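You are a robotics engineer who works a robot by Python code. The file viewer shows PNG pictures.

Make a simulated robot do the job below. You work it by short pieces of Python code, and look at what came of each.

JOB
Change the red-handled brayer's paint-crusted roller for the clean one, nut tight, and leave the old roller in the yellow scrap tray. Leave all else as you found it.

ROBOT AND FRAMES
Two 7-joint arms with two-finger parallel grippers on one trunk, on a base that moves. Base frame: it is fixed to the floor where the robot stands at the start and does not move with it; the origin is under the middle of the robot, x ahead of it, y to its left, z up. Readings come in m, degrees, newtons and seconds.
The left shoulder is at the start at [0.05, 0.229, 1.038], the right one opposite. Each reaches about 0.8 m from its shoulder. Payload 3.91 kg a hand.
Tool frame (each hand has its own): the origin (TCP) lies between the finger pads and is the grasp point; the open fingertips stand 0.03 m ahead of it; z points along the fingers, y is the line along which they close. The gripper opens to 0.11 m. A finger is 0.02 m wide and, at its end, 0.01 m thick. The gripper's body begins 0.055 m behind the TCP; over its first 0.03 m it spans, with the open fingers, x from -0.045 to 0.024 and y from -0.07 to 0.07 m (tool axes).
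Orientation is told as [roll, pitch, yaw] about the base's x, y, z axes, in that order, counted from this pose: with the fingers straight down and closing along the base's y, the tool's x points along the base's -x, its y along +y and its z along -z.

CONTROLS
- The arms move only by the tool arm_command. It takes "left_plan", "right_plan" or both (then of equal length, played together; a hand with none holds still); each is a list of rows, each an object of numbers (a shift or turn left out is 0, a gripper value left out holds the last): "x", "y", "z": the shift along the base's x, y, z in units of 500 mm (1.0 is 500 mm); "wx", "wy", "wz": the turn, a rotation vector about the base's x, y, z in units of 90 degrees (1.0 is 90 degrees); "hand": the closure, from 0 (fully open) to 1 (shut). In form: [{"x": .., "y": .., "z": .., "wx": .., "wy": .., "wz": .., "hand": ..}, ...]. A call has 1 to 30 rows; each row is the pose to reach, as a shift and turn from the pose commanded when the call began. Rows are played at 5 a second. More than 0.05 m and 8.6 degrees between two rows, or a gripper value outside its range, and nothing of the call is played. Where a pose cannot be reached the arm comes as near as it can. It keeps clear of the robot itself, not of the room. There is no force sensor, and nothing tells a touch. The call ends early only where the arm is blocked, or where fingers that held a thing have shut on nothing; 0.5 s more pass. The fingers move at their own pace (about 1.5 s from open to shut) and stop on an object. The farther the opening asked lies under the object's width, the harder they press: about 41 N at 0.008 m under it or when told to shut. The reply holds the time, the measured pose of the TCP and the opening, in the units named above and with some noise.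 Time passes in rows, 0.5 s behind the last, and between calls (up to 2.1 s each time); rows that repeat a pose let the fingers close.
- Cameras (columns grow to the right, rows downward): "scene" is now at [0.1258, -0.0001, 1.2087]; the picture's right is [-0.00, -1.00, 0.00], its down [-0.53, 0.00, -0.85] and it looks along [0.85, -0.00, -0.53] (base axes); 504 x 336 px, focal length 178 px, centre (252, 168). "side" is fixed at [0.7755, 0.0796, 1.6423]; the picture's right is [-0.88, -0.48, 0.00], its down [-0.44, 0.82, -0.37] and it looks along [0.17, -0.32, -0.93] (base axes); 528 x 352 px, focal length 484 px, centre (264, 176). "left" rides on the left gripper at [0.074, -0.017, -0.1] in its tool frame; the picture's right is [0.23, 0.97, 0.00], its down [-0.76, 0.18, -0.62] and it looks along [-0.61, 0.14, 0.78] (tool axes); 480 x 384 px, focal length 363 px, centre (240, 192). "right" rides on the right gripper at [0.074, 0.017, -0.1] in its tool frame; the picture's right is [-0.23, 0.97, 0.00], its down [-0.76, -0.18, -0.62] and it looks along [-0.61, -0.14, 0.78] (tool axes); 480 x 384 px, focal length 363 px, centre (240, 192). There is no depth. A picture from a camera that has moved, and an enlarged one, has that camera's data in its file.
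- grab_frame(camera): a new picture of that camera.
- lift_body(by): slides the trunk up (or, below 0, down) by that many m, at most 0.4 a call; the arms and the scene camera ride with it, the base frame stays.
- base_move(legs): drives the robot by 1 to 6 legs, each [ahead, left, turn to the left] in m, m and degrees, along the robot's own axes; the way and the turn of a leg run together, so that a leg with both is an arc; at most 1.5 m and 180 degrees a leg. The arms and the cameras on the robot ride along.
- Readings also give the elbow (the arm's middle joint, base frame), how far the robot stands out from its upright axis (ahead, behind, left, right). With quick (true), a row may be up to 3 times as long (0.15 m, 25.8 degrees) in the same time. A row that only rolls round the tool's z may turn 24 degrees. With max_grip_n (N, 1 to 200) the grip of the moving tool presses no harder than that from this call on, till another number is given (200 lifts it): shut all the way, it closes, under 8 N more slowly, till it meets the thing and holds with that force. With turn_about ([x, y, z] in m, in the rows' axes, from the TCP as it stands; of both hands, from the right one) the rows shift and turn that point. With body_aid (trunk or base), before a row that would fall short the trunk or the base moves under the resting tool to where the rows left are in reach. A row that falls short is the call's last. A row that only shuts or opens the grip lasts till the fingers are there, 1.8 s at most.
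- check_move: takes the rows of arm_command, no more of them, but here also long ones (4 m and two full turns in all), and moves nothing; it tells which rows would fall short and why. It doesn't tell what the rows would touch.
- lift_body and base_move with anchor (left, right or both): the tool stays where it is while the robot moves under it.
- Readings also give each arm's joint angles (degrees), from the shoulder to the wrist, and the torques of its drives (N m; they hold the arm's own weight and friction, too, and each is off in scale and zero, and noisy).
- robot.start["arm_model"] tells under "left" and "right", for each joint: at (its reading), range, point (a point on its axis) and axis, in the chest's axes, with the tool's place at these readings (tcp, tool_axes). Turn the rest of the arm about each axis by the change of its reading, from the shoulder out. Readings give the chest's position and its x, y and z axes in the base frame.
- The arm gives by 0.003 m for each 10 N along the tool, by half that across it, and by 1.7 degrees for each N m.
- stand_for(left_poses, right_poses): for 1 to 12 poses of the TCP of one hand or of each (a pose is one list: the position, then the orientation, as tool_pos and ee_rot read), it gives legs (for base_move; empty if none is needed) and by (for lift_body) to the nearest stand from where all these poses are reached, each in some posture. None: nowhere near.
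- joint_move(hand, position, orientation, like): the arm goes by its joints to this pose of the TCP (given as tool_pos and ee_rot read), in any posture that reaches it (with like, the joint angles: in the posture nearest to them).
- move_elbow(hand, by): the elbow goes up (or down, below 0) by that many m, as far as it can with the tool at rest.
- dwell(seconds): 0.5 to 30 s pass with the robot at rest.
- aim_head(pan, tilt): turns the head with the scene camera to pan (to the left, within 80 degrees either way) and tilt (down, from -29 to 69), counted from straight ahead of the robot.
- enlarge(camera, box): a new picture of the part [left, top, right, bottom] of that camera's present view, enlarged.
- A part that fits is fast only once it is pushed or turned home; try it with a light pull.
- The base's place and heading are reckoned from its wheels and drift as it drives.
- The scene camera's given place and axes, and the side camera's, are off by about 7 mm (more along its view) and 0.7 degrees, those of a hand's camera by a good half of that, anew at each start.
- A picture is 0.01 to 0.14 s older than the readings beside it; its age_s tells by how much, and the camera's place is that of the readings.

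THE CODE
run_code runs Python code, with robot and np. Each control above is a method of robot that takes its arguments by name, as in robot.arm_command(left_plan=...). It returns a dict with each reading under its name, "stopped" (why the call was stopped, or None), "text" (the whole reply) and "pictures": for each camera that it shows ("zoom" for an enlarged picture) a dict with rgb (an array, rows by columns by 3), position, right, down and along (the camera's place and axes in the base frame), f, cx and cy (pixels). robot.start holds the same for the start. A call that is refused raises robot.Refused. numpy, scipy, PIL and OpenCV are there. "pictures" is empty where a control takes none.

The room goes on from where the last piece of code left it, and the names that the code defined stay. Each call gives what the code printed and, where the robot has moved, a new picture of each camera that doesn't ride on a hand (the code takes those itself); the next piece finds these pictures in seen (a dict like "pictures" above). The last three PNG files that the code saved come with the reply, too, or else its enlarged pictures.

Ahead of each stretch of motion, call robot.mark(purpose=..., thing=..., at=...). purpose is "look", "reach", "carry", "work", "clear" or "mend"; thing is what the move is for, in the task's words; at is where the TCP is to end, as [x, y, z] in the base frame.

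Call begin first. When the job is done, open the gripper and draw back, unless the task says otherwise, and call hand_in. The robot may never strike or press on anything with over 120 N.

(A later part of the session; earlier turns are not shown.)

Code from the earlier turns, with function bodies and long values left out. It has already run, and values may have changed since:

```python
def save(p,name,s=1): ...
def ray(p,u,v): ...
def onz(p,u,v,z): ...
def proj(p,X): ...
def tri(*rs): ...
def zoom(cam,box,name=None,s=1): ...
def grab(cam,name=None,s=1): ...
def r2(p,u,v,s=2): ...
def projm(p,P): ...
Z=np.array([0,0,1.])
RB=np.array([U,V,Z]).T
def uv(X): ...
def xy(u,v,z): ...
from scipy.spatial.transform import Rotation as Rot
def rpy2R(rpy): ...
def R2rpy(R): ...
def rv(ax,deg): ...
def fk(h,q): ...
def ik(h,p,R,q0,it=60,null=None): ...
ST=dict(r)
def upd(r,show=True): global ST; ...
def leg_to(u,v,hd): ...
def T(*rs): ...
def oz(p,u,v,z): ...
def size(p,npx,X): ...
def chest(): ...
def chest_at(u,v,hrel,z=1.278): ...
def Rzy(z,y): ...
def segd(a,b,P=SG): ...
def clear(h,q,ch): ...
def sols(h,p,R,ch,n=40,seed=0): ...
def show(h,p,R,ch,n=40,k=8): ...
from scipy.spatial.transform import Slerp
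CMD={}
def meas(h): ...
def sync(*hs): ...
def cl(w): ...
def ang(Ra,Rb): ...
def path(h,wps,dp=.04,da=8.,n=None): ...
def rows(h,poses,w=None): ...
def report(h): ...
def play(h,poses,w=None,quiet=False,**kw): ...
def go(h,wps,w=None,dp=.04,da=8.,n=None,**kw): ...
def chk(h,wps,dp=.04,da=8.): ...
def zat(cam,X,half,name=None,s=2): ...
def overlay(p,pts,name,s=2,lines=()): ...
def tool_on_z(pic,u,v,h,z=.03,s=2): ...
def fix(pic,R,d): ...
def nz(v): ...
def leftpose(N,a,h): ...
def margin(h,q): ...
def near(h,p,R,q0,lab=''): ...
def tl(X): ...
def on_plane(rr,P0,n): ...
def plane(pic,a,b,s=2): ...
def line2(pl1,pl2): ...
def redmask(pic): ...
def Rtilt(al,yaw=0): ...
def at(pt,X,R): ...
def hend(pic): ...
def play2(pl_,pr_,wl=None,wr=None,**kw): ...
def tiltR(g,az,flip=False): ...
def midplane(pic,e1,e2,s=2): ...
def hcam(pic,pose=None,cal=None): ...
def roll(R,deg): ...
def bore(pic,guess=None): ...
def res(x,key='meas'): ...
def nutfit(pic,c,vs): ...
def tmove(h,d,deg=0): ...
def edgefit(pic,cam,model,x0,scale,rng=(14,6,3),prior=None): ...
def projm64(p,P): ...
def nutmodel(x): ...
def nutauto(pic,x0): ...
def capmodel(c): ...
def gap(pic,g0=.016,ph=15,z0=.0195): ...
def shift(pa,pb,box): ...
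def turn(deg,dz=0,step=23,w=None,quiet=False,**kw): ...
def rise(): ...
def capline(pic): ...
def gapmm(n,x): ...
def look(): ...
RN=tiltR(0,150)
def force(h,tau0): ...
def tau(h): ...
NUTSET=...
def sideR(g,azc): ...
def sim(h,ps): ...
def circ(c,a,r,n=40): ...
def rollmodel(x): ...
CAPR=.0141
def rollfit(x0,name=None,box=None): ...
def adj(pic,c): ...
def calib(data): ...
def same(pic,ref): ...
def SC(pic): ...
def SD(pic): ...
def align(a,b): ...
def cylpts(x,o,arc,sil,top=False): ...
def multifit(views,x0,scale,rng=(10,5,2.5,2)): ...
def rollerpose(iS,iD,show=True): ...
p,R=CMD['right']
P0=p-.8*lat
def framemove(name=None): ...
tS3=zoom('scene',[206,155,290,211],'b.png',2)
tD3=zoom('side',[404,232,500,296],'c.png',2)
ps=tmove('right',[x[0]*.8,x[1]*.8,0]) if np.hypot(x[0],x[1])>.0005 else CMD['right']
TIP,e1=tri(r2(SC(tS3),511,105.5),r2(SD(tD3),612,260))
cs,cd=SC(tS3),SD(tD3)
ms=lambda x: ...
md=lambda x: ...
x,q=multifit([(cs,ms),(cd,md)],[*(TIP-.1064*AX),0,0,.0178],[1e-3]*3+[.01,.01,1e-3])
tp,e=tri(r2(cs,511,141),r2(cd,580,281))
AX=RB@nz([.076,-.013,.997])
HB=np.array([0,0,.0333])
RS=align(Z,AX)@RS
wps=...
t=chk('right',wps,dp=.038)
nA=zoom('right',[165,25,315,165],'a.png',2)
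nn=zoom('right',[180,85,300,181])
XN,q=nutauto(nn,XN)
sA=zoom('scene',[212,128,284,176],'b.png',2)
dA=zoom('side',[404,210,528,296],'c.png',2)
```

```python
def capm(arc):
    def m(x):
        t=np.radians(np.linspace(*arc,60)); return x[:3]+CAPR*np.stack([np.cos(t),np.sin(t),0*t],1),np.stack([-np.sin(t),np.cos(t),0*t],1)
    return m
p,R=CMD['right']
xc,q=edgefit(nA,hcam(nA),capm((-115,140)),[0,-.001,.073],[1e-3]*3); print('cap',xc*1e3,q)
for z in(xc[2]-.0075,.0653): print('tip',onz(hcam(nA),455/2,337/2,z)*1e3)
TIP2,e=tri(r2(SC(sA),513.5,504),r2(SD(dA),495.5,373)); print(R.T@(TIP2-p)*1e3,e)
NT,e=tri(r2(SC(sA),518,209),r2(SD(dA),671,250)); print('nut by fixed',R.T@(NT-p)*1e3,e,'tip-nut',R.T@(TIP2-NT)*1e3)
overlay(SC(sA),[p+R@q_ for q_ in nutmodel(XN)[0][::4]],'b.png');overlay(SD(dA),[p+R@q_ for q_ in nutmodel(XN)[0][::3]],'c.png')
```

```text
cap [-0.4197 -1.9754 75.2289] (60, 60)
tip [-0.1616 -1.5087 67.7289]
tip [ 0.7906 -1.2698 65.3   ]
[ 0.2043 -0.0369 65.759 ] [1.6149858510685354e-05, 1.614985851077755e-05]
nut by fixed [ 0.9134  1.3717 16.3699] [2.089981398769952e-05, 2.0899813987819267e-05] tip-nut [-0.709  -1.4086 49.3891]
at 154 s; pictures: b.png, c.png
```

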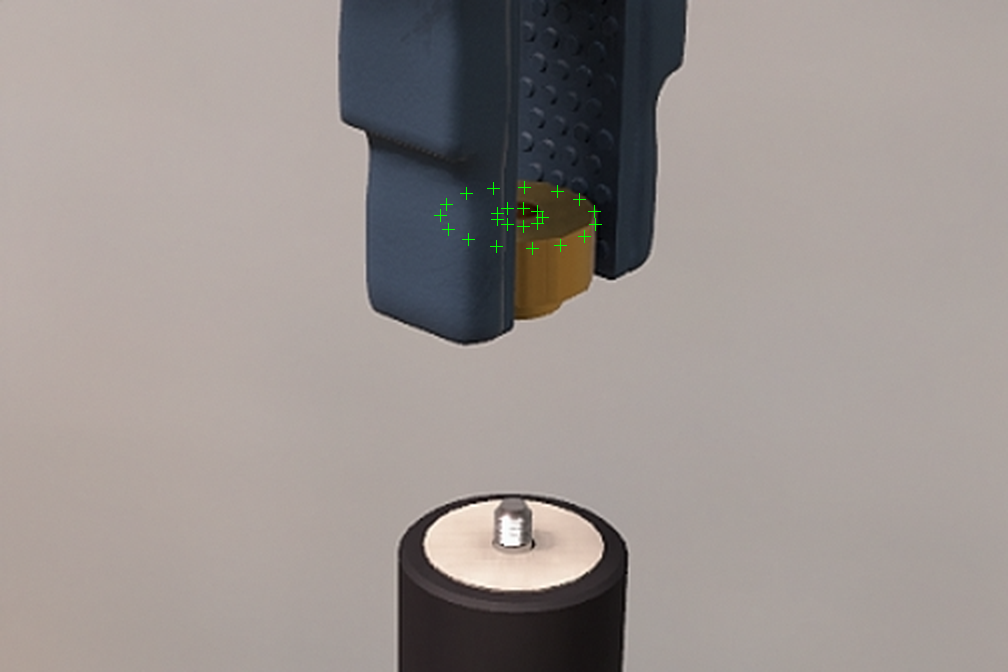

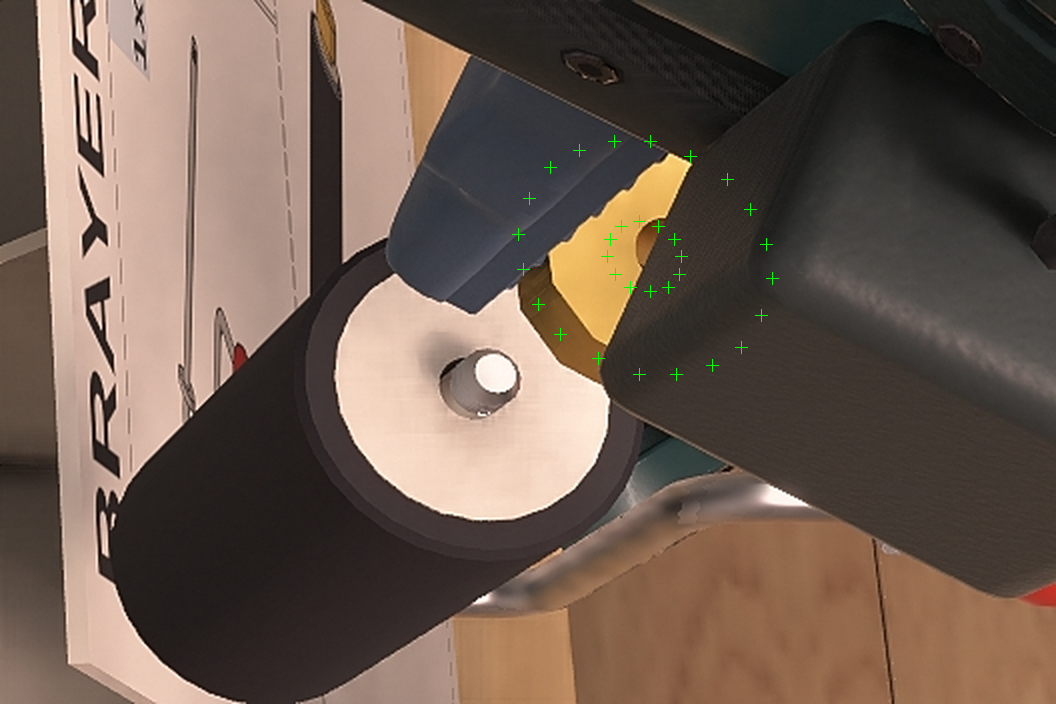

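```python
go('right',[tmove('right',[-.0004,-.0014,.0315])],n=5)
def capcheck(z0,name='a.png'):
    n=zoom('right',[180,55,300,151]); xc,q=edgefit(n,hcam(n),capm((-50,62)),[-.0003,-.0005,z0],[1e-3]*3); overlay(hcam(n),capm((-50,62))(xc)[0][::5],name); print('cap',np.round(xc*1e3,2),q); return xc,n
xc,nB=capcheck(.0437)
sB=zoom('scene',[212,140,284,188],'b.png',2); dB=zoom('side',[404,210,528,296],'c.png',2)
print(shift(sA,sB,(180,90,330,175)),shift(sA,sB,(195,280,320,330)),shift(dA,dB,(190,80,240,135)))
```

```text
t 155.6 right stop=None uv [ 0.5862 -0.36    1.2604] err mm [ 0.9  0.  -0.5] deg 0.3 w 0.0209
   q [122.3, 43.8, -98.9, 103.7, -60.0, 96.6, -145.2] tau [11.56, -1.34, 5.93, -2.59, 0.11, -0.02, 0.13] elb [ 0.62  -0.658  1.403] chest z 1.2774 {'up': 0.235, 'fore': 0.287, 'hand': 0.225, 'body': 0.23, 'cam': 0.27}
cap [ 1.27  0.7  41.74] (44, 60)
(array([-2.6472,  6.7052]), 0.7534999251365662) (array([ -0.3382, -83.6719]), 0.8699366450309753) (array([34.8296, 84.5545]), 0.9405613541603088)
at 156 s; pictures: scene, side, a.png, b.png, c.png
```

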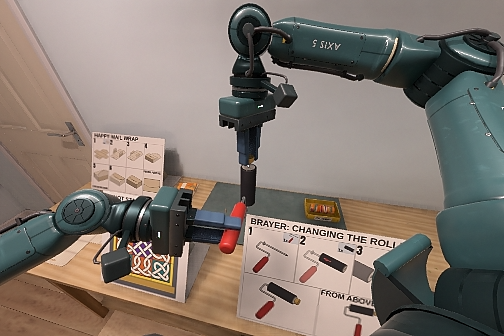

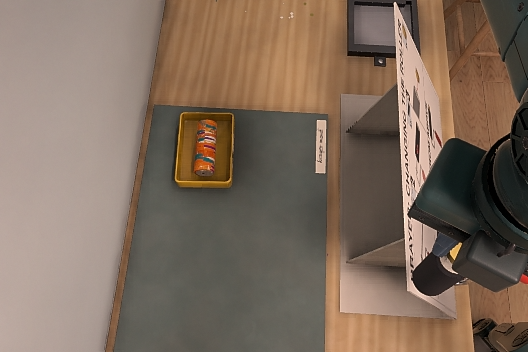

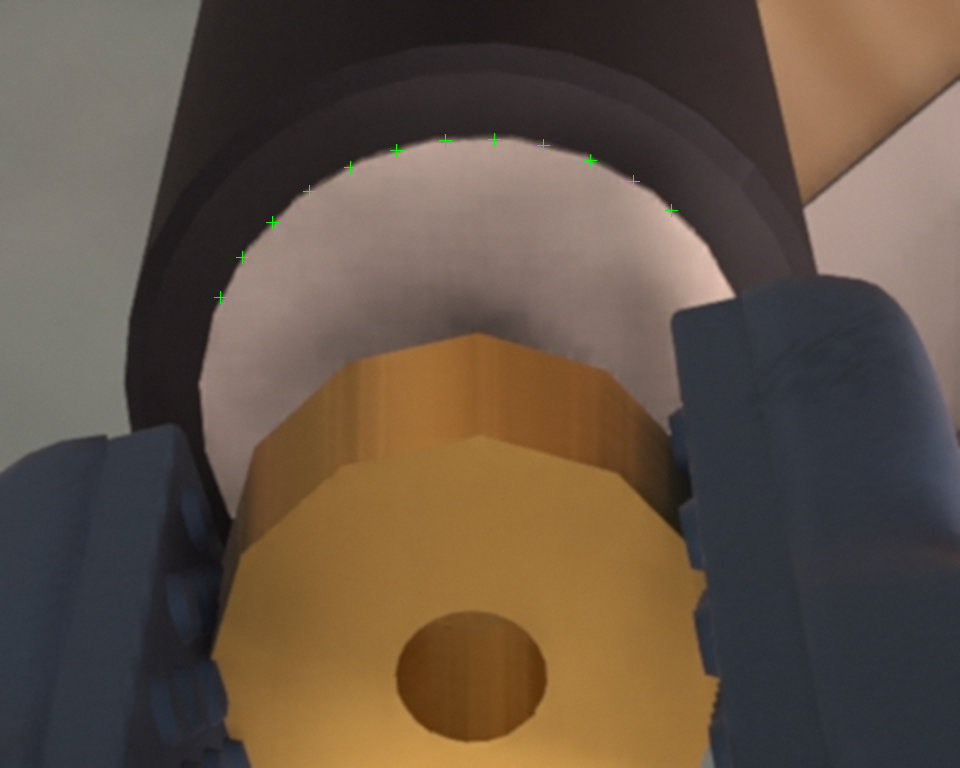

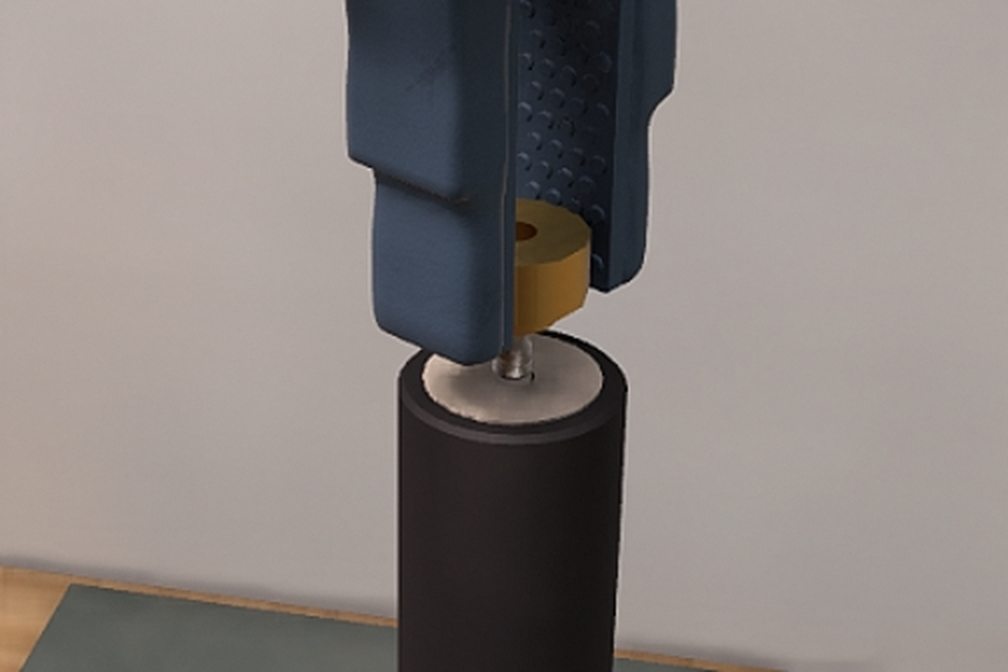

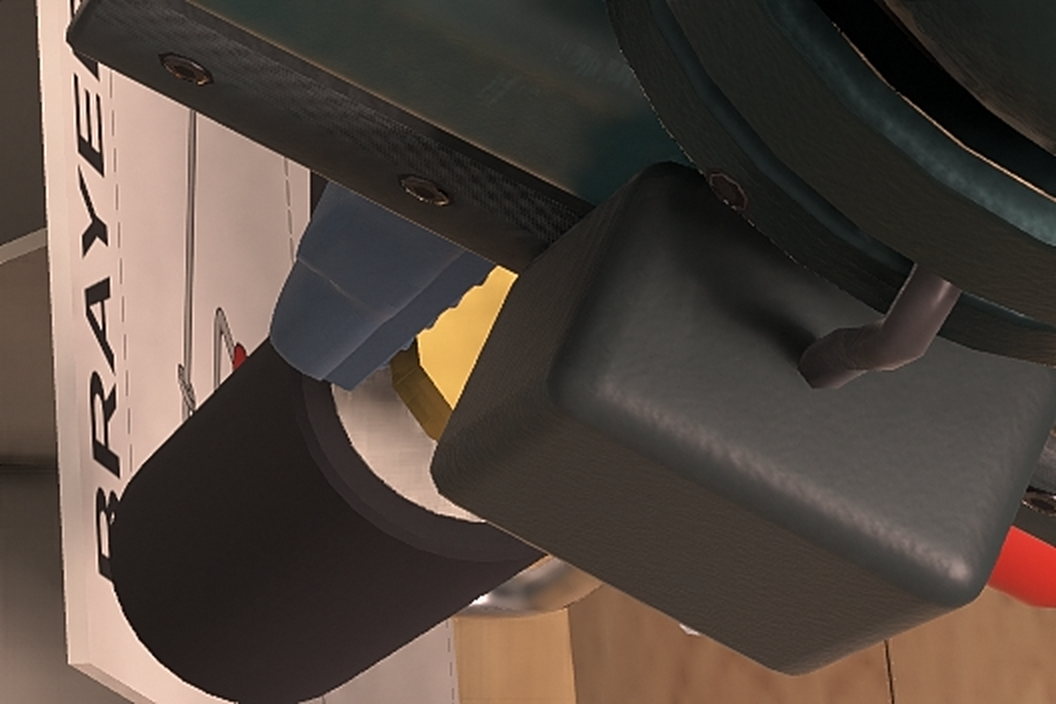

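```python
def capcheck(z0,name='a.png'):
    n=zoom('right',[180,55,300,151]); m=capm((-95,68)); xc,q=multifit([(hcam(n),m)],[0,0,z0],[1e-3]*3,rng=(20,10,5,3)); overlay(hcam(n),m(xc)[0][::5],name); print('cap',np.round(xc*1e3,2),q); return xc,n
xc,nB=capcheck(.043)
print(multifit([(hcam(nA),capm((-95,68)))],[-.0004,-.002,.075],[1e-3]*3))
p,R=CMD['right']
vA=[(551,279),(597,340)];vB=[(418,362),(455,415)]
NT2=NT+.032*R[:,2]; oA=[on_plane(r2(SD(dA),*v),NT,AX)-NT for v in vA]
o,d=r2(SD(dB),*vB[0]); NT2,e=tri(r2(SC(sB),515.5,231),(o-oA[0],d)); TIP3,e3=tri(r2(SC(sB),512.9,336.7),r2(SD(dA),495.5,373)); print(R.T@(TIP3-NT2)*1e3,e,e3)
```

```text
cap [ 0.58  0.56 43.79] (42, 60)
(array([-0.0005, -0.002 ,  0.0754]), (58, 60))
[ 1.1089  1.3856 17.3253] [5.581608123695232e-05, 5.581608123704377e-05] [3.730006367125284e-05, 3.730006367143105e-05]
at 156 s; pictures: a.png
```

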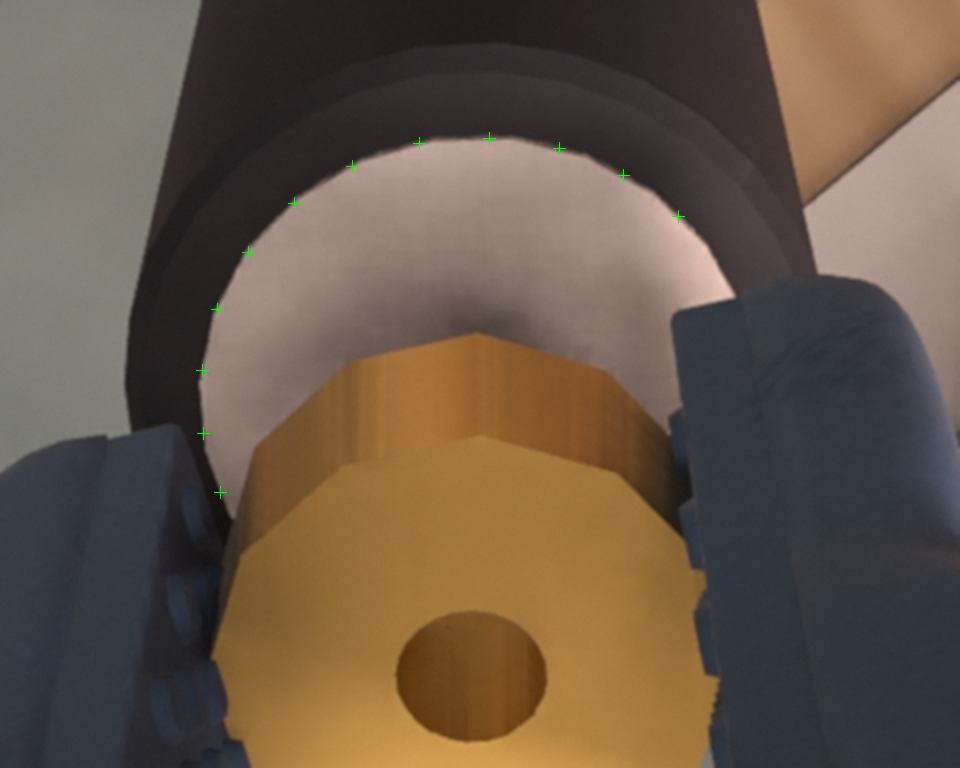

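```python
robot.mark(purpose='work',thing='nut',at=list(tmove('right',[0,0,.009])[0]))
sref=zoom('scene',[206,155,290,211]); t0=tau('right'); tl0=tau('left')
def fr(name=None):
    s=zoom('scene',[206,155,290,211],name,2); a=shift(sref,s,(190,235,310,325)); print('frame px',np.round(a[0],2),round(a[1],2),'handle',hend(grab('left'))); return a[0]
play('right',[tmove('right',[.0007,.0009,.001]),tmove('right',[.0007,.0009,.002])])
xc,nB=capcheck(.0418); fr(); off=xc[:2]+[.0003,.00055]; print('off',off*1e3)
if np.linalg.norm(off)<.0011:
    go('right',[tmove('right',[.6*off[0],.6*off[1],.005])],n=4); xc,nB=capcheck(.038); fr('c.png'); print(force('right',t0),force('left',tl0))
zoom('scene',[212,140,284,188],'b.png',2)
nn=zoom('right',[180,85,300,181]); XN,q=nutauto(nn,XN); print(XN[:3]*1e3,XN[3],q)
```

```text
t 156.2 right stop=None uv [ 0.5867 -0.361   1.2606] err mm [2.8 0.1 1.6] deg 0.3 w 0.0209
   q [122.2, 43.9, -98.9, 104.0, -60.0, 96.4, -145.0] tau [10.56, -1.37, 5.59, -2.72, 0.06, -0.07, 0.05] elb [ 0.62  -0.658  1.403] chest z 1.2774 {'up': 0.235, 'fore': 0.287, 'hand': 0.224, 'body': 0.228, 'cam': 0.269}
cap [-0.27 -0.48 42.9 ] (33, 60)
frame px [0.1  0.14] 1.0 handle (np.float64(58.31), np.float64(270.83))
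off [0.0307 0.0707]
t 157.3 right stop=None uv [ 0.5852 -0.3607  1.2552] err mm [ 1.8 -0.2  1.2] deg 0.28 w 0.0209
   q [121.6, 44.1, -99.0, 104.5, -60.3, 95.9, -144.9] tau [10.81, -2.19, 5.13, -2.51, -0.1, 0.01, 0.06] elb [ 0.623 -0.659  1.397] chest z 1.2774 {'up': 0.234, 'fore': 0.284, 'hand': 0.218, 'body': 0.223, 'cam': 0.264}
cap [-0.39 -0.55 38.68] (32, 55)
frame px [0.15 1.32] 0.99 handle (np.float64(58.52), np.float64(270.59))
[-0.1958 -0.5954  2.6136] [ 0.3657 -0.3133 -1.3742]
[ 0.0084 -0.1067 18.2921] 15.352076245930535 (54, 96)
at 157 s; pictures: scene, side, a.png, c.png, b.png
```

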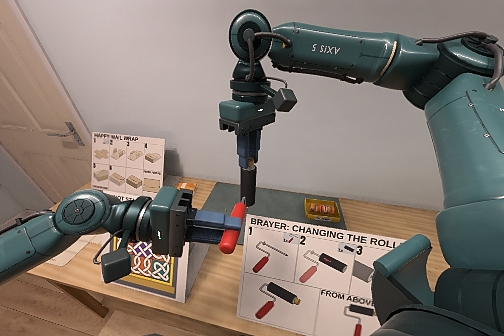

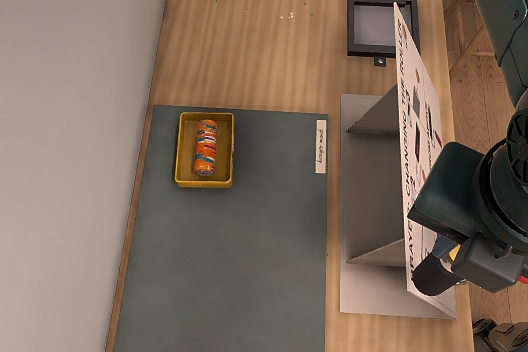

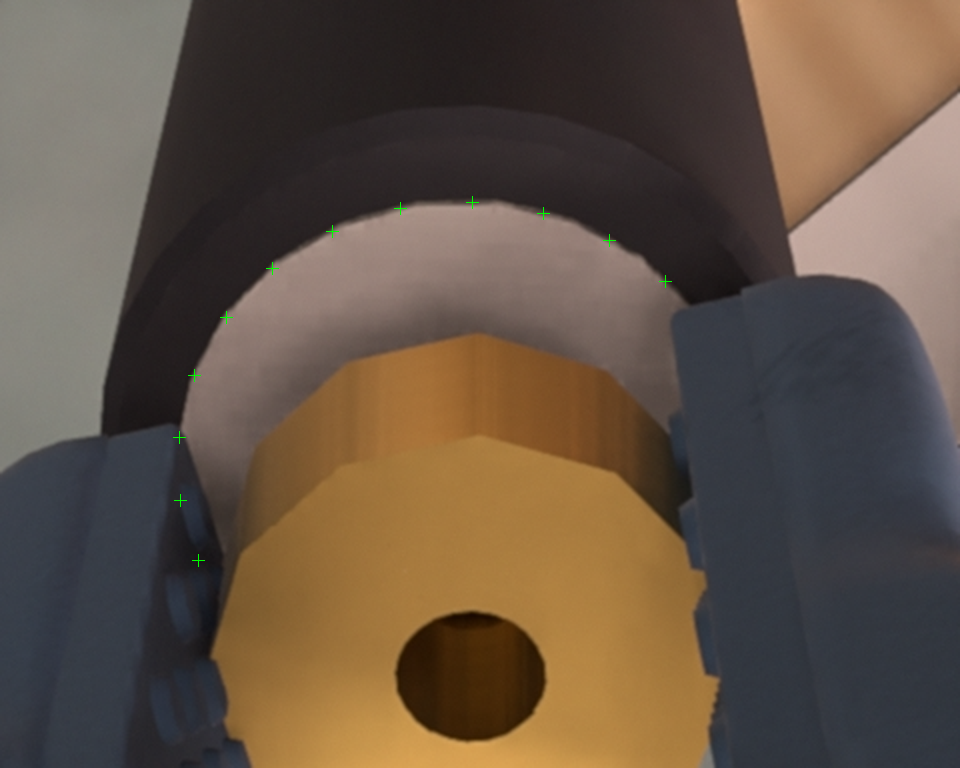

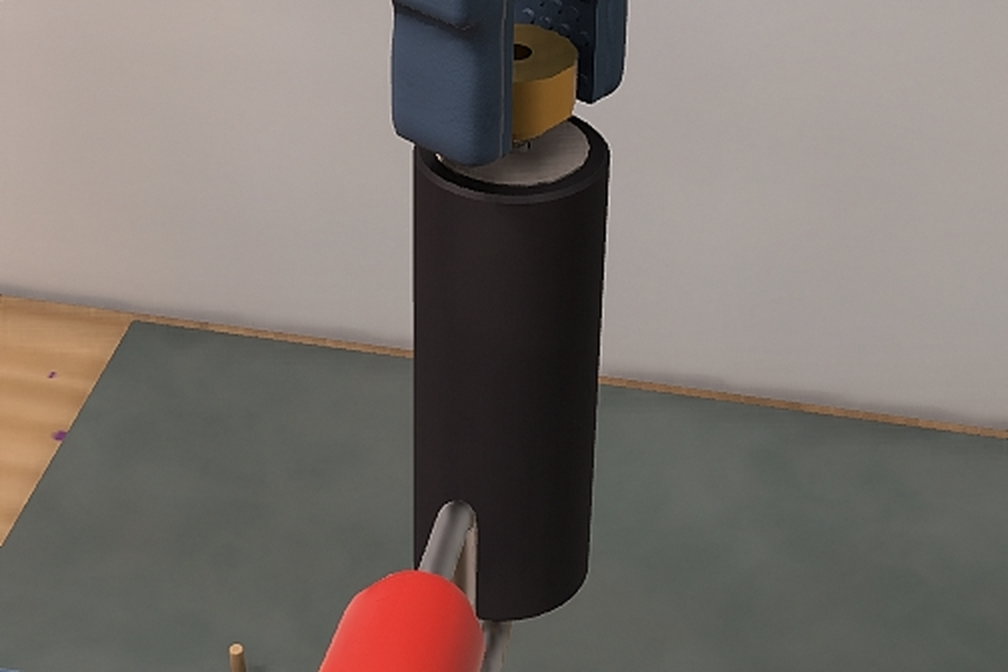

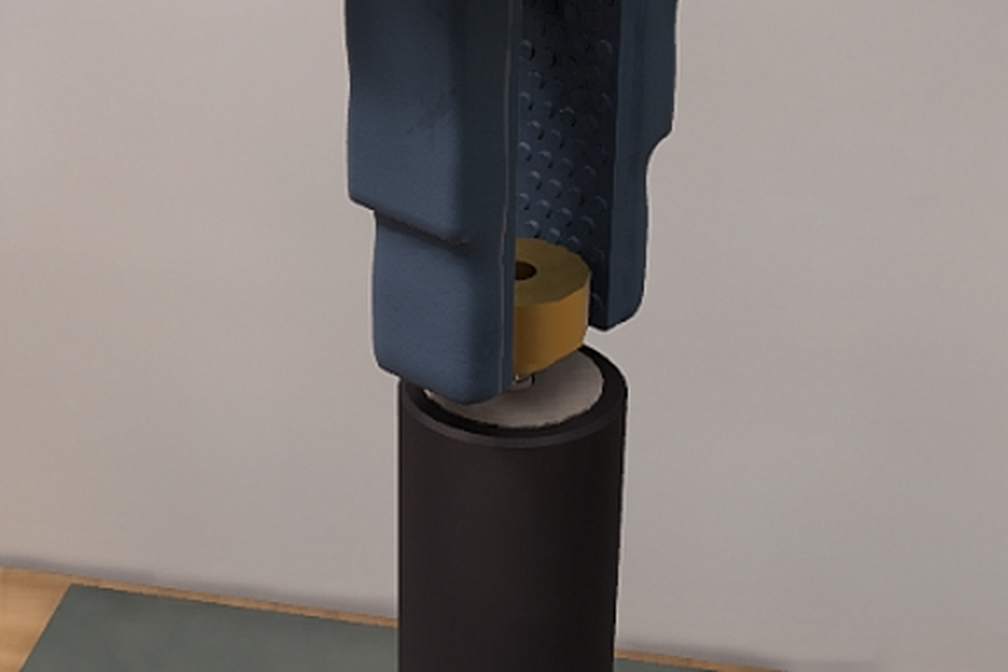

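```python
ON0=CMD['right']
turn(330,dz=.0016,step=19); ON=330; s0=fr()
def capcheck(z0,name='a.png'):
    n=zoom('right',[180,55,300,151],name,2); m=capm((-65,55)); xc,q=multifit([(hcam(n),m)],[0,0,z0],[1e-3]*3,rng=(12,8,5,3)); print('cap',np.round(xc*1e3,2),q); return xc,n
xc,nC=capcheck(.0378)
play('right',[tmove('right',[0,0,-.002]),tmove('right',[0,0,-.0038])]); s1=fr('c.png'); xc,nD=capcheck(.0378,'b.png'); print(shift(nC,nD,(130,50,340,140)))
nn=zoom('right',[180,85,300,181]); XN,q=nutauto(nn,XN); print(XN[:3]*1e3,XN[3],q)
```

```text
t 161.3 right stop=None uv [ 0.5844 -0.3603  1.2529] err mm [ 1.  -0.1  0.5] deg 0.2 w 0.0213
   q [145.9, 35.0, -131.9, 104.8, -43.8, 78.5, 172.2] tau [10.13, -2.37, 4.53, -3.12, 0.07, -0.21, 0.1] elb [ 0.565 -0.66   1.488] chest z 1.2779 {'up': 0.265, 'fore': 0.326, 'hand': 0.216, 'body': 0.221, 'cam': 0.256}
frame px [-1.64  4.26] 0.98 handle (np.float64(58.91), np.float64(269.39))
cap [-0.2  -0.37 37.4 ] (34, 60)
t 162.1 right stop=None uv [ 0.5843 -0.36    1.2544] err mm [ 0.4  0.  -1.8] deg 0.32 w 0.0213
   q [146.2, 34.9, -131.7, 104.8, -44.0, 78.8, 172.2] tau [11.13, -2.12, 5.3, -4.38, 0.08, -0.04, 0.16] elb [ 0.564 -0.658  1.487] chest z 1.2779 {'up': 0.265, 'fore': 0.329, 'hand': 0.219, 'body': 0.224, 'cam': 0.258}
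frame px [-0.66 -0.69] 0.98 handle (np.float64(59.25), np.float64(269.09))
cap [-0.18 -0.37 37.35] (33, 60)
(array([-0.0308, -0.0698]), 0.999267041683197)
[ 0.3081 -0.1469 17.7366] 15.369630639020999 (43, 96)
at 162 s; pictures: scene, side, a.png, c.png, b.png
```

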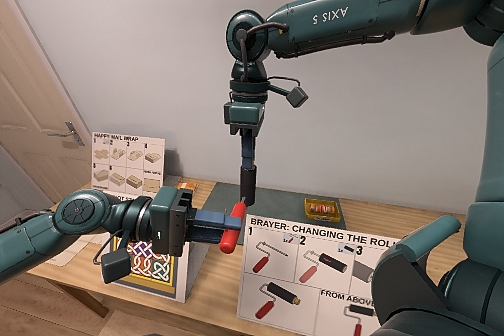

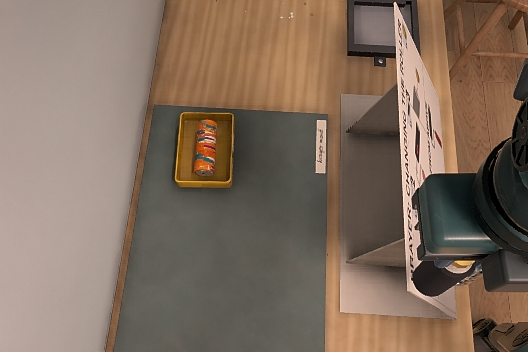

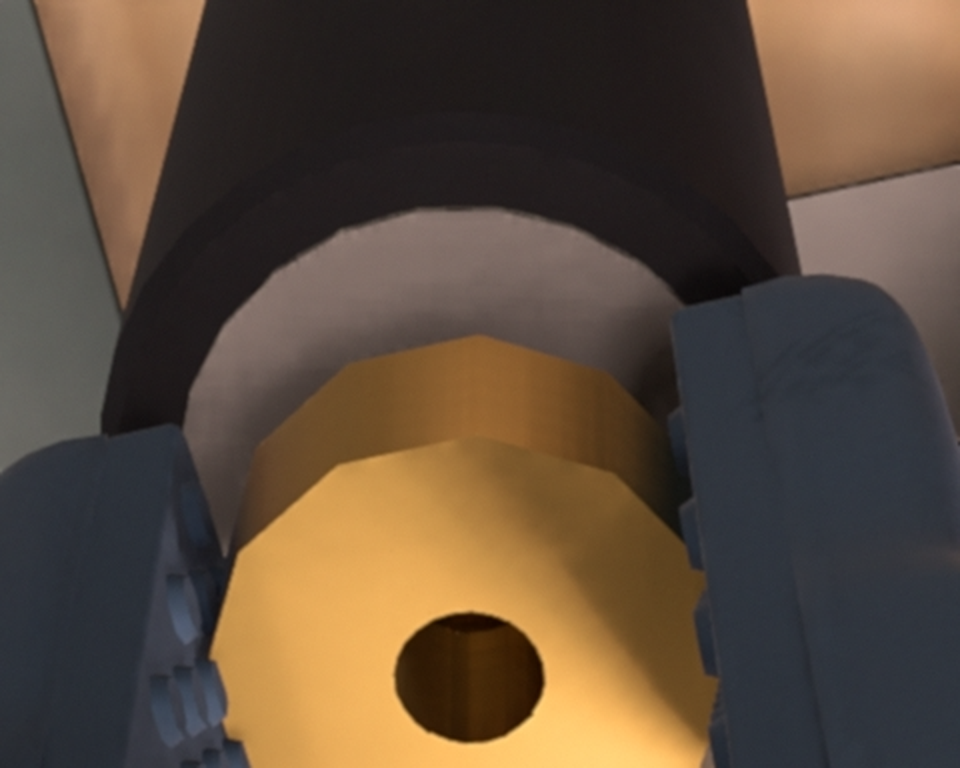

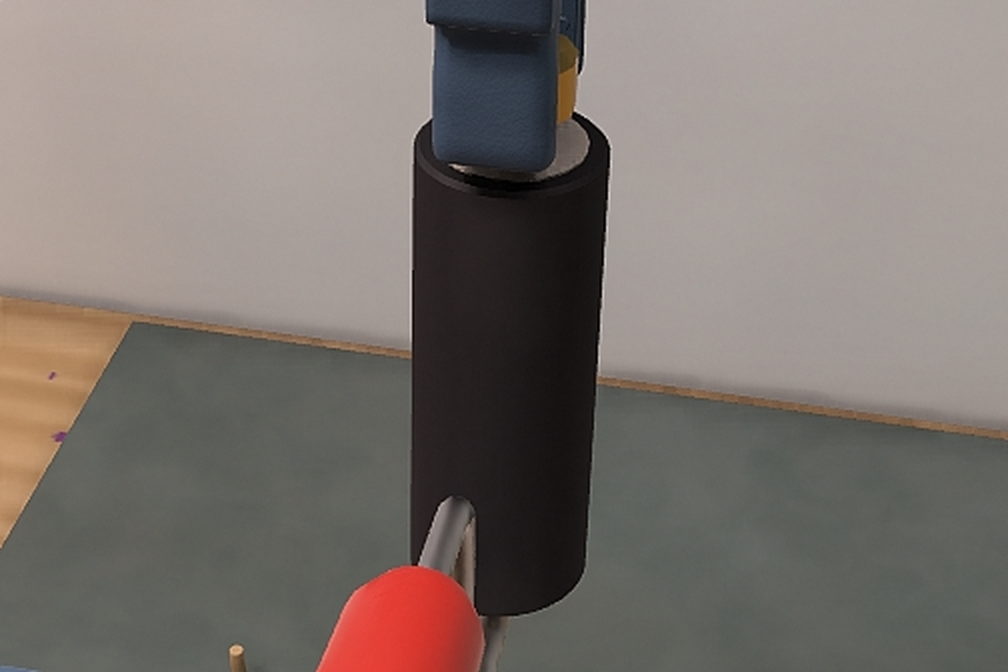

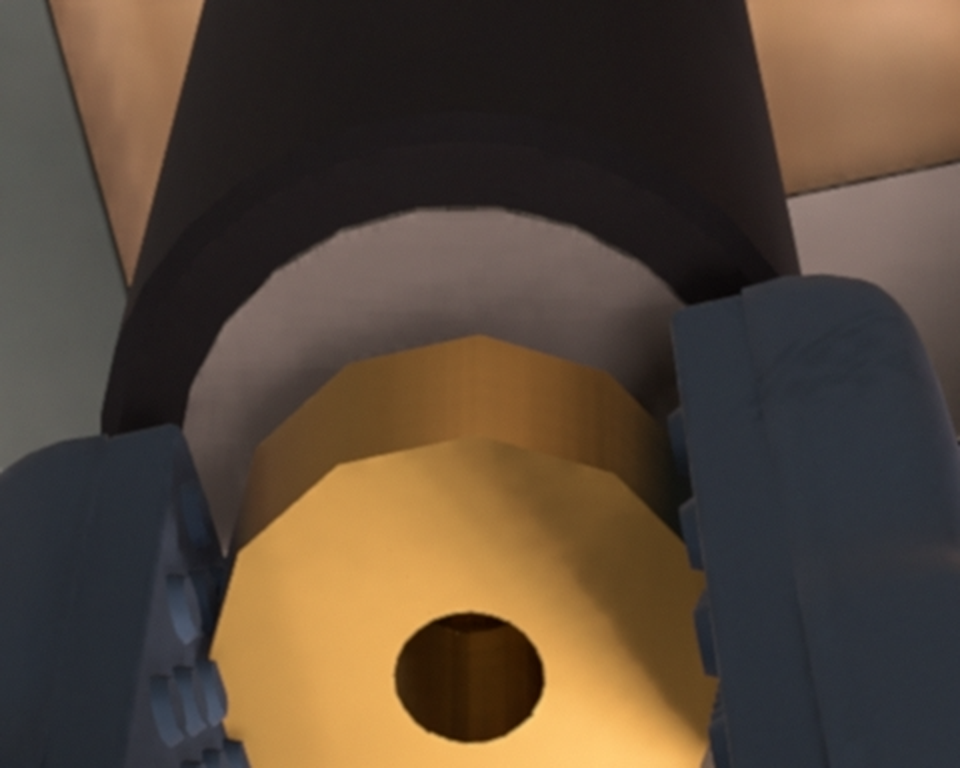

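```python
def nutnow():
    nn=zoom('right',[180,85,300,181]); x,q=nutauto(nn,[0,0,.0188,15]); print('nut',np.round(x[:3]*1e3,2),round(x[3],1),q); return x
dzb=.001
for k in range(2):
    turn(-330,dz=dzb,w=.032,quiet=True); x=nutnow(); fr()
    if np.hypot(x[0],x[1])>.0022 or not .0165<x[2]<.0215 or abs(x[3]-15)>5: print('off'); break
    turn(330,dz=.001,w=0); ON+=330; x=nutnow(); fr('c.png'); capcheck(x[2]+.0203-ON/360e3); dzb=x[2]-.0188
print(ON)
```

```text
nut [-0.69 -0.24 21.59] 15.4 (55, 96)
frame px [-1.01  2.75] 0.98 handle (np.float64(58.29), np.float64(269.99))
off
330
at 166 s; pictures: scene, side, 374_zoom.png, 375_zoom.png
```

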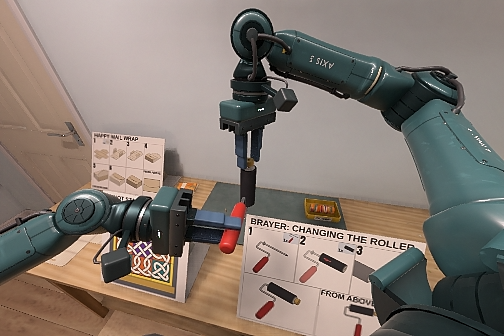

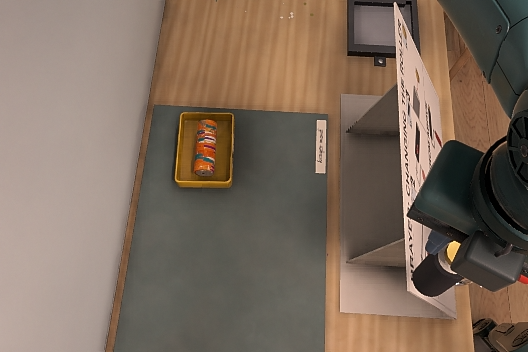

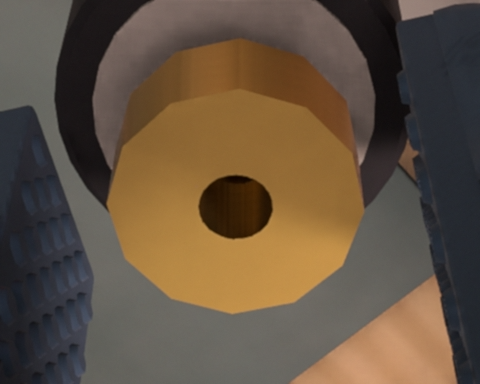

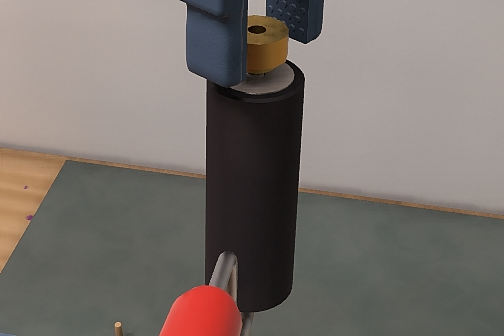

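```python
play('right',[tmove('right',[-.0004,-.0001,.0028])],quiet=True)
for k in range(2):
    if k: turn(-330,dz=dzb,w=.032,quiet=True)
    x=nutnow(); fr()
    if np.hypot(x[0],x[1])>.0022 or not .0165<x[2]<.0215 or abs(x[3]-15)>5: print('off'); break
    turn(330,dz=.0009,w=0); ON+=330; x=nutnow(); fr('c.png'); capcheck(x[2]+.0203-ON/360e3); dzb=float(np.clip(x[2]-.019,-.001,.001))*.6
print(ON)
```

```text
nut [-0.41 -1.59 18.98] 15.5 (49, 96)
frame px [-0.98  2.85] 0.99 handle (np.float64(58.94), np.float64(269.34))
t 170.5 right stop=None uv [ 0.5843 -0.36    1.2524] err mm [ 0.8 -0.3  0.9] deg 0.32 w 0.0211
   q [145.3, 35.4, -131.0, 104.8, -44.3, 78.9, 172.7] tau [10.41, -3.27, 4.52, -3.89, 0.16, -0.08, 0.12] elb [ 0.567 -0.657  1.484] chest z 1.2777 {'up': 0.265, 'fore': 0.326, 'hand': 0.216, 'body': 0.221, 'cam': 0.256}
nut [ 0.35 -0.08 17.41] 14.8 (46, 96)
frame px [-2.99  2.48] 0.97 handle (np.float64(59.03), np.float64(268.94))
cap [-0.27 -0.51 36.54] (33, 59)
nut [-0.83  0.07 18.72] 15.6 (49, 96)
frame px [-2.57  3.03] 0.97 handle (np.float64(59.04), np.float64(268.77))
t 178.4 right stop=None uv [ 0.5842 -0.3599  1.2509] err mm [ 0.6 -0.3 -0.3] deg 0.37 w 0.0213
   q [145.3, 35.3, -131.4, 104.7, -44.2, 78.8, 172.7] tau [10.61, -2.12, 4.42, -4.04, -0.28, -0.15, 0.09] elb [ 0.564 -0.657  1.485] chest z 1.2774 {'up': 0.264, 'fore': 0.324, 'hand': 0.214, 'body': 0.219, 'cam': 0.254}
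nut [-0.21 -0.05 17.81] 15.3 (49, 96)
frame px [-2.25  2.23] 0.97 handle (np.float64(58.89), np.float64(269.32))
cap [-0.87 -0.48 36.31] (32, 59)
990
at 178 s; pictures: scene, side, c.png, a.png
```

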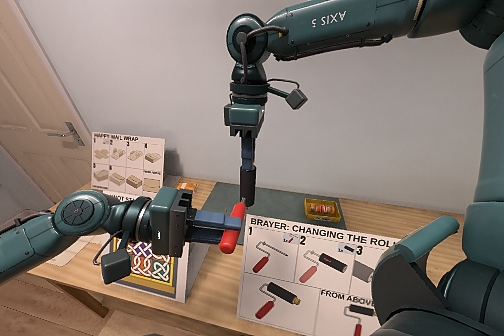

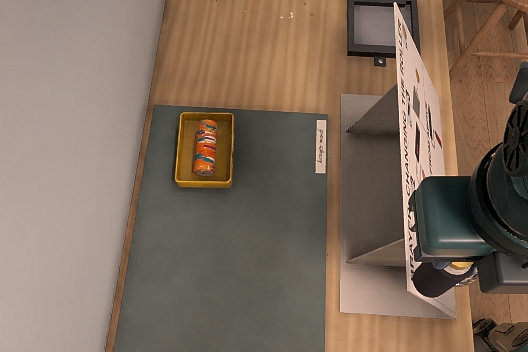

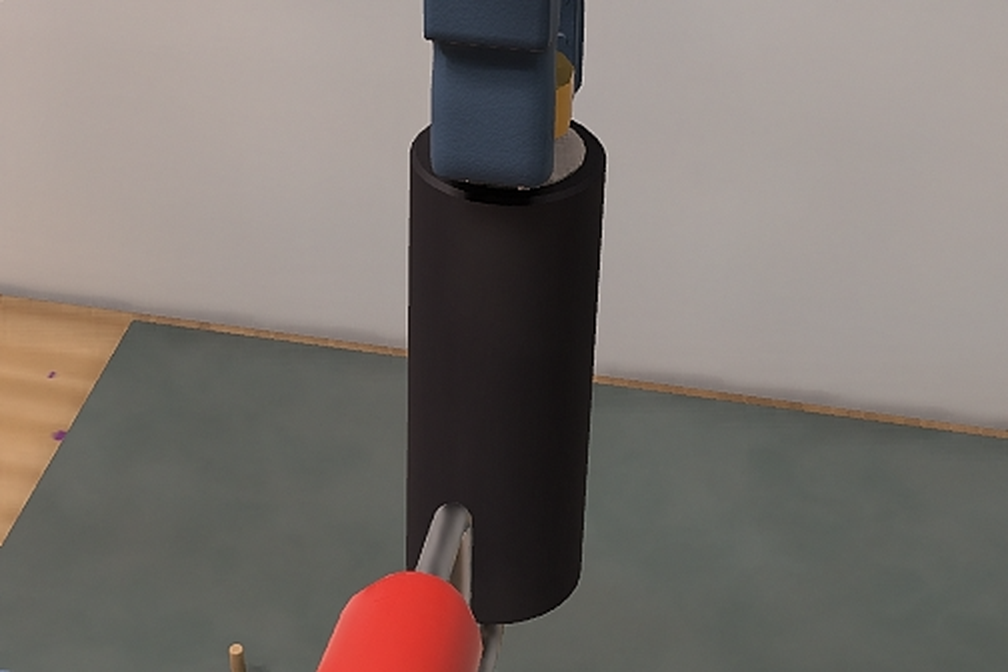

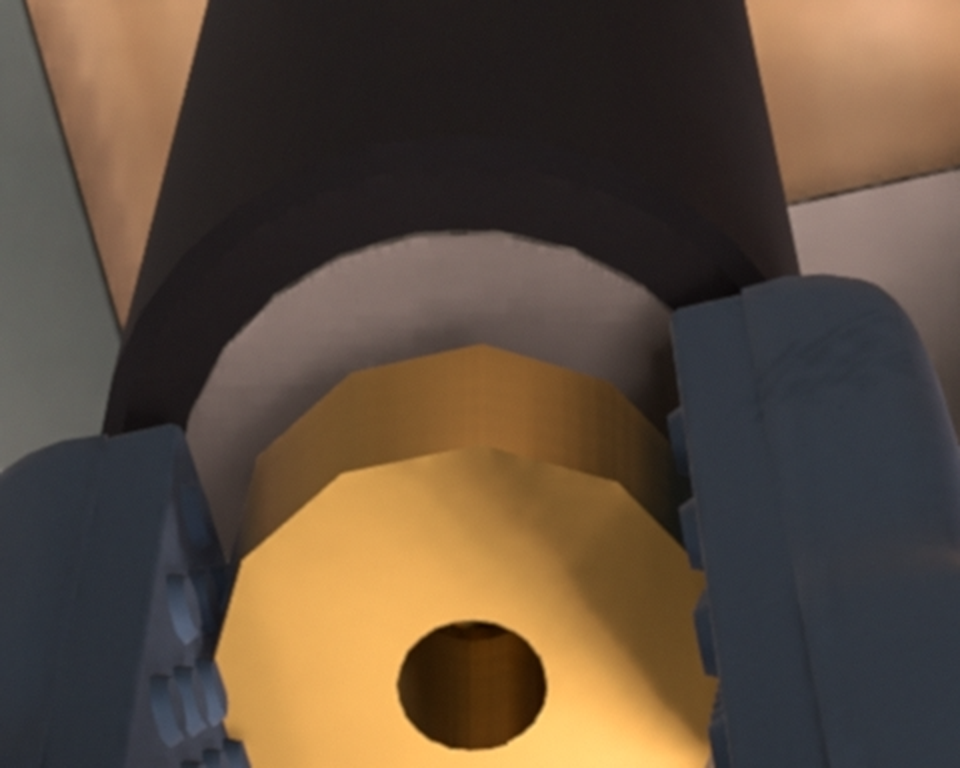

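```python
def twist():
    return np.degrees(Rot.from_matrix(CMD['right'][1].T@meas('right')[1]).as_rotvec())[2]
turn(-330,dz=-.0004,w=.032,quiet=True); x=nutnow(); fr()
if np.hypot(x[0],x[1])<.0022 and .0165<x[2]<.0215 and abs(x[3]-15)<5:
    turn(280,dz=.0007,w=0); ON+=280; x=nutnow(); fr(); print(ON,'tau7',tau('right')[6],'twist',twist())
    if tau('right')[6]<.25:
        turn(50,dz=.0001,step=10); ON+=50; x=nutnow(); fr('c.png'); print(ON,'tau7',tau('right')[6],'twist',twist())
capcheck(x[2]+.0203-ON/360e3);
```

```text
nut [-0.28 -0.85 20.45] 15.7 (50, 96)
frame px [-1.94  5.13] 0.98 handle (np.float64(58.29), np.float64(269.7))
t 185.7 right stop=None uv [ 0.5837 -0.3589  1.2512] err mm [-0.2  0.4  0.3] deg 0.17 w 0.0211
   q [138.6, 39.3, -121.8, 105.0, -50.1, 83.8, 127.4] tau [10.19, -2.98, 5.59, -3.16, 0.19, -0.05, 0.1] elb [ 0.587 -0.662  1.457] chest z 1.2775 {'up': 0.258, 'fore': 0.325, 'hand': 0.215, 'body': 0.22, 'cam': 0.257}
nut [ 0.61  0.07 18.25] 15.2 (41, 96)
frame px [-2.34  4.75] 0.97 handle (np.float64(58.3), np.float64(269.58))
1270 tau7 0.1 twist 0.03130983617878674
t 187.2 right stop=None uv [ 0.5837 -0.3584  1.2516] err mm [-0.5  0.9  0.8] deg 0.26 w 0.0214
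   q [145.7, 34.9, -131.8, 104.8, -43.8, 78.5, 172.6] tau [9.89, -1.56, 4.84, -3.52, -0.01, -0.01, 0.01] elb [ 0.564 -0.654  1.487] chest z 1.2777 {'up': 0.265, 'fore': 0.325, 'hand': 0.215, 'body': 0.22, 'cam': 0.255}
nut [ 0.21 -0.13 18.94] 15.5 (46, 96)
frame px [-2.73  4.05] 0.97 handle (np.float64(58.94), np.float64(269.12))
1320 tau7 0.01 twist 0.1684061246968392
cap [-0.32 -0.45 35.9 ] (29, 59)
at 187 s; pictures: scene, side, c.png, a.png
```

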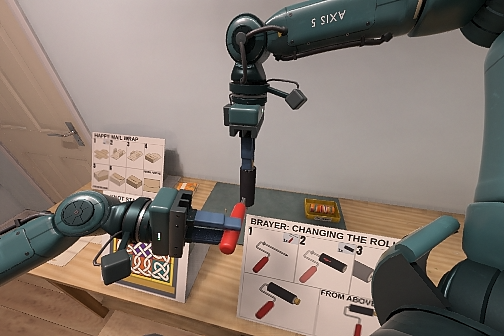

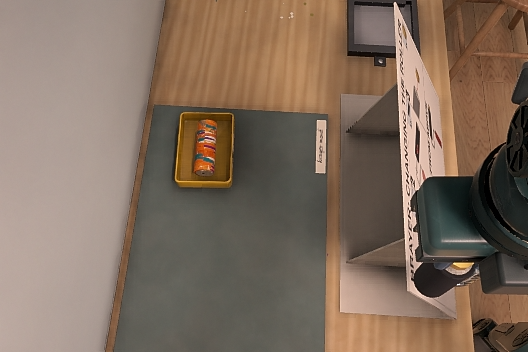

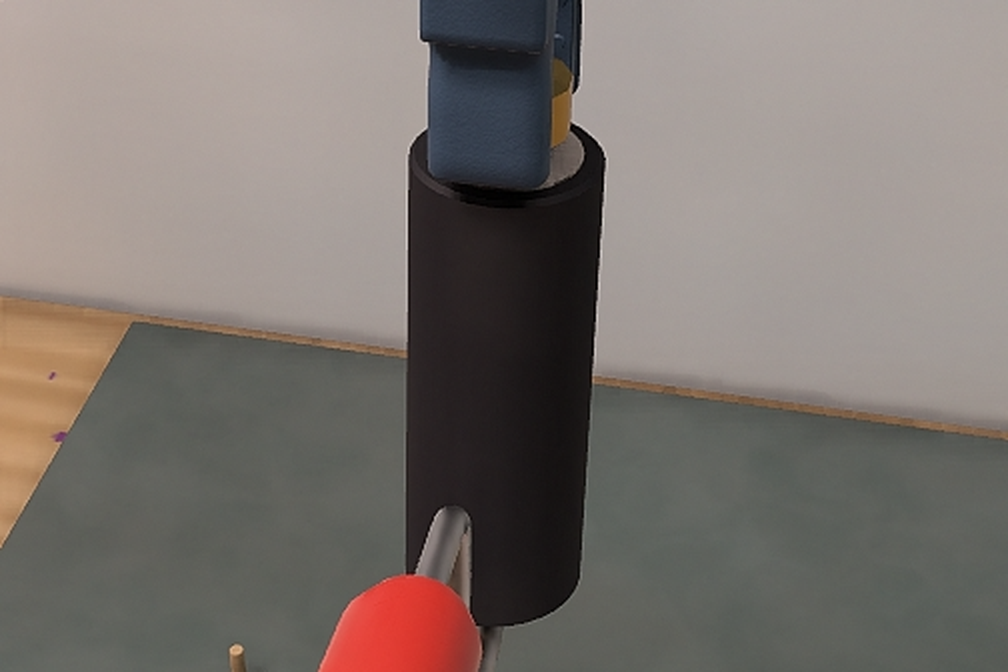

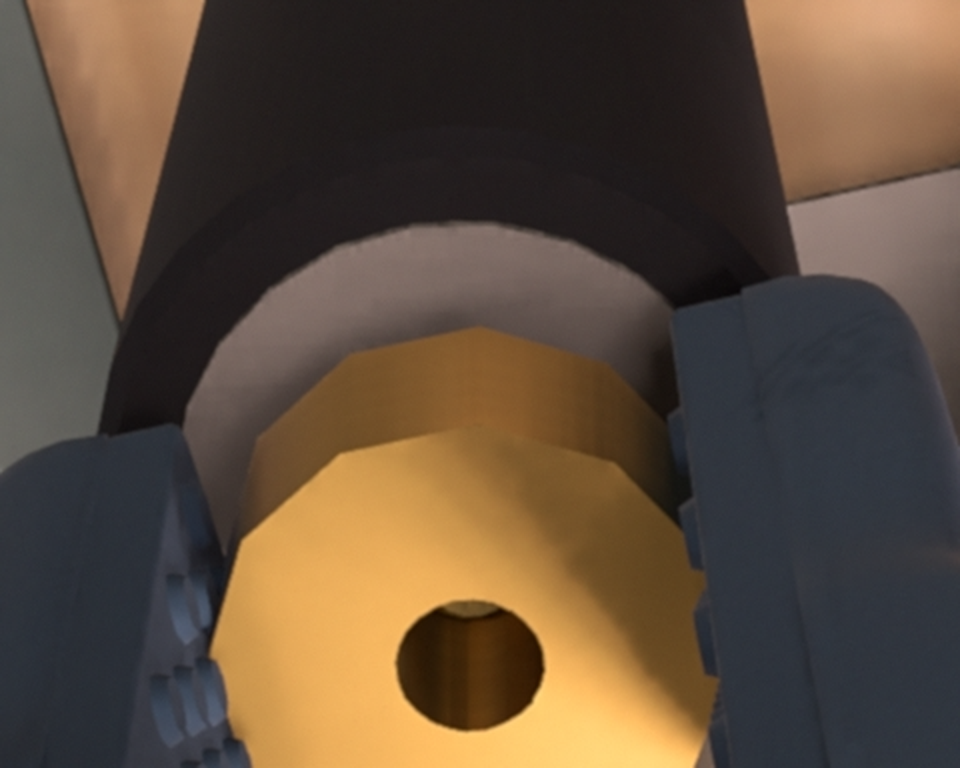

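```python
turn(-300,dz=0,w=.032,quiet=True); x=nutnow(); f0=fr()
if np.hypot(x[0],x[1])<.0022 and .0165<x[2]<.021 and abs(x[3]-15)<5:
    for k in range(10):
        turn(30,dz=.00006,step=10,w=0 if k==0 else None,quiet=True); ON+=30; x=nutnow(); f=fr('c.png'); print('>>',ON,'tau7',tau('right')[6],'twist',round(twist(),2),'w',ST['right_gripper_width'],'left tau',tau('left'))
        if abs(tau('right')[6]-.08)>.17 or abs(x[3]-15)>3 or np.linalg.norm(f-f0)>6: break
capcheck(x[2]+.0203-ON/360e3);
```

```text
nut [-0.83 -0.94 21.51] 15.4 (48, 96)
frame px [-2.82  5.72] 0.97 handle (np.float64(58.31), np.float64(269.54))
cap [-0.44 -0.91 36.4 ] (35, 60)
at 191 s; pictures: scene, side, a.png
```

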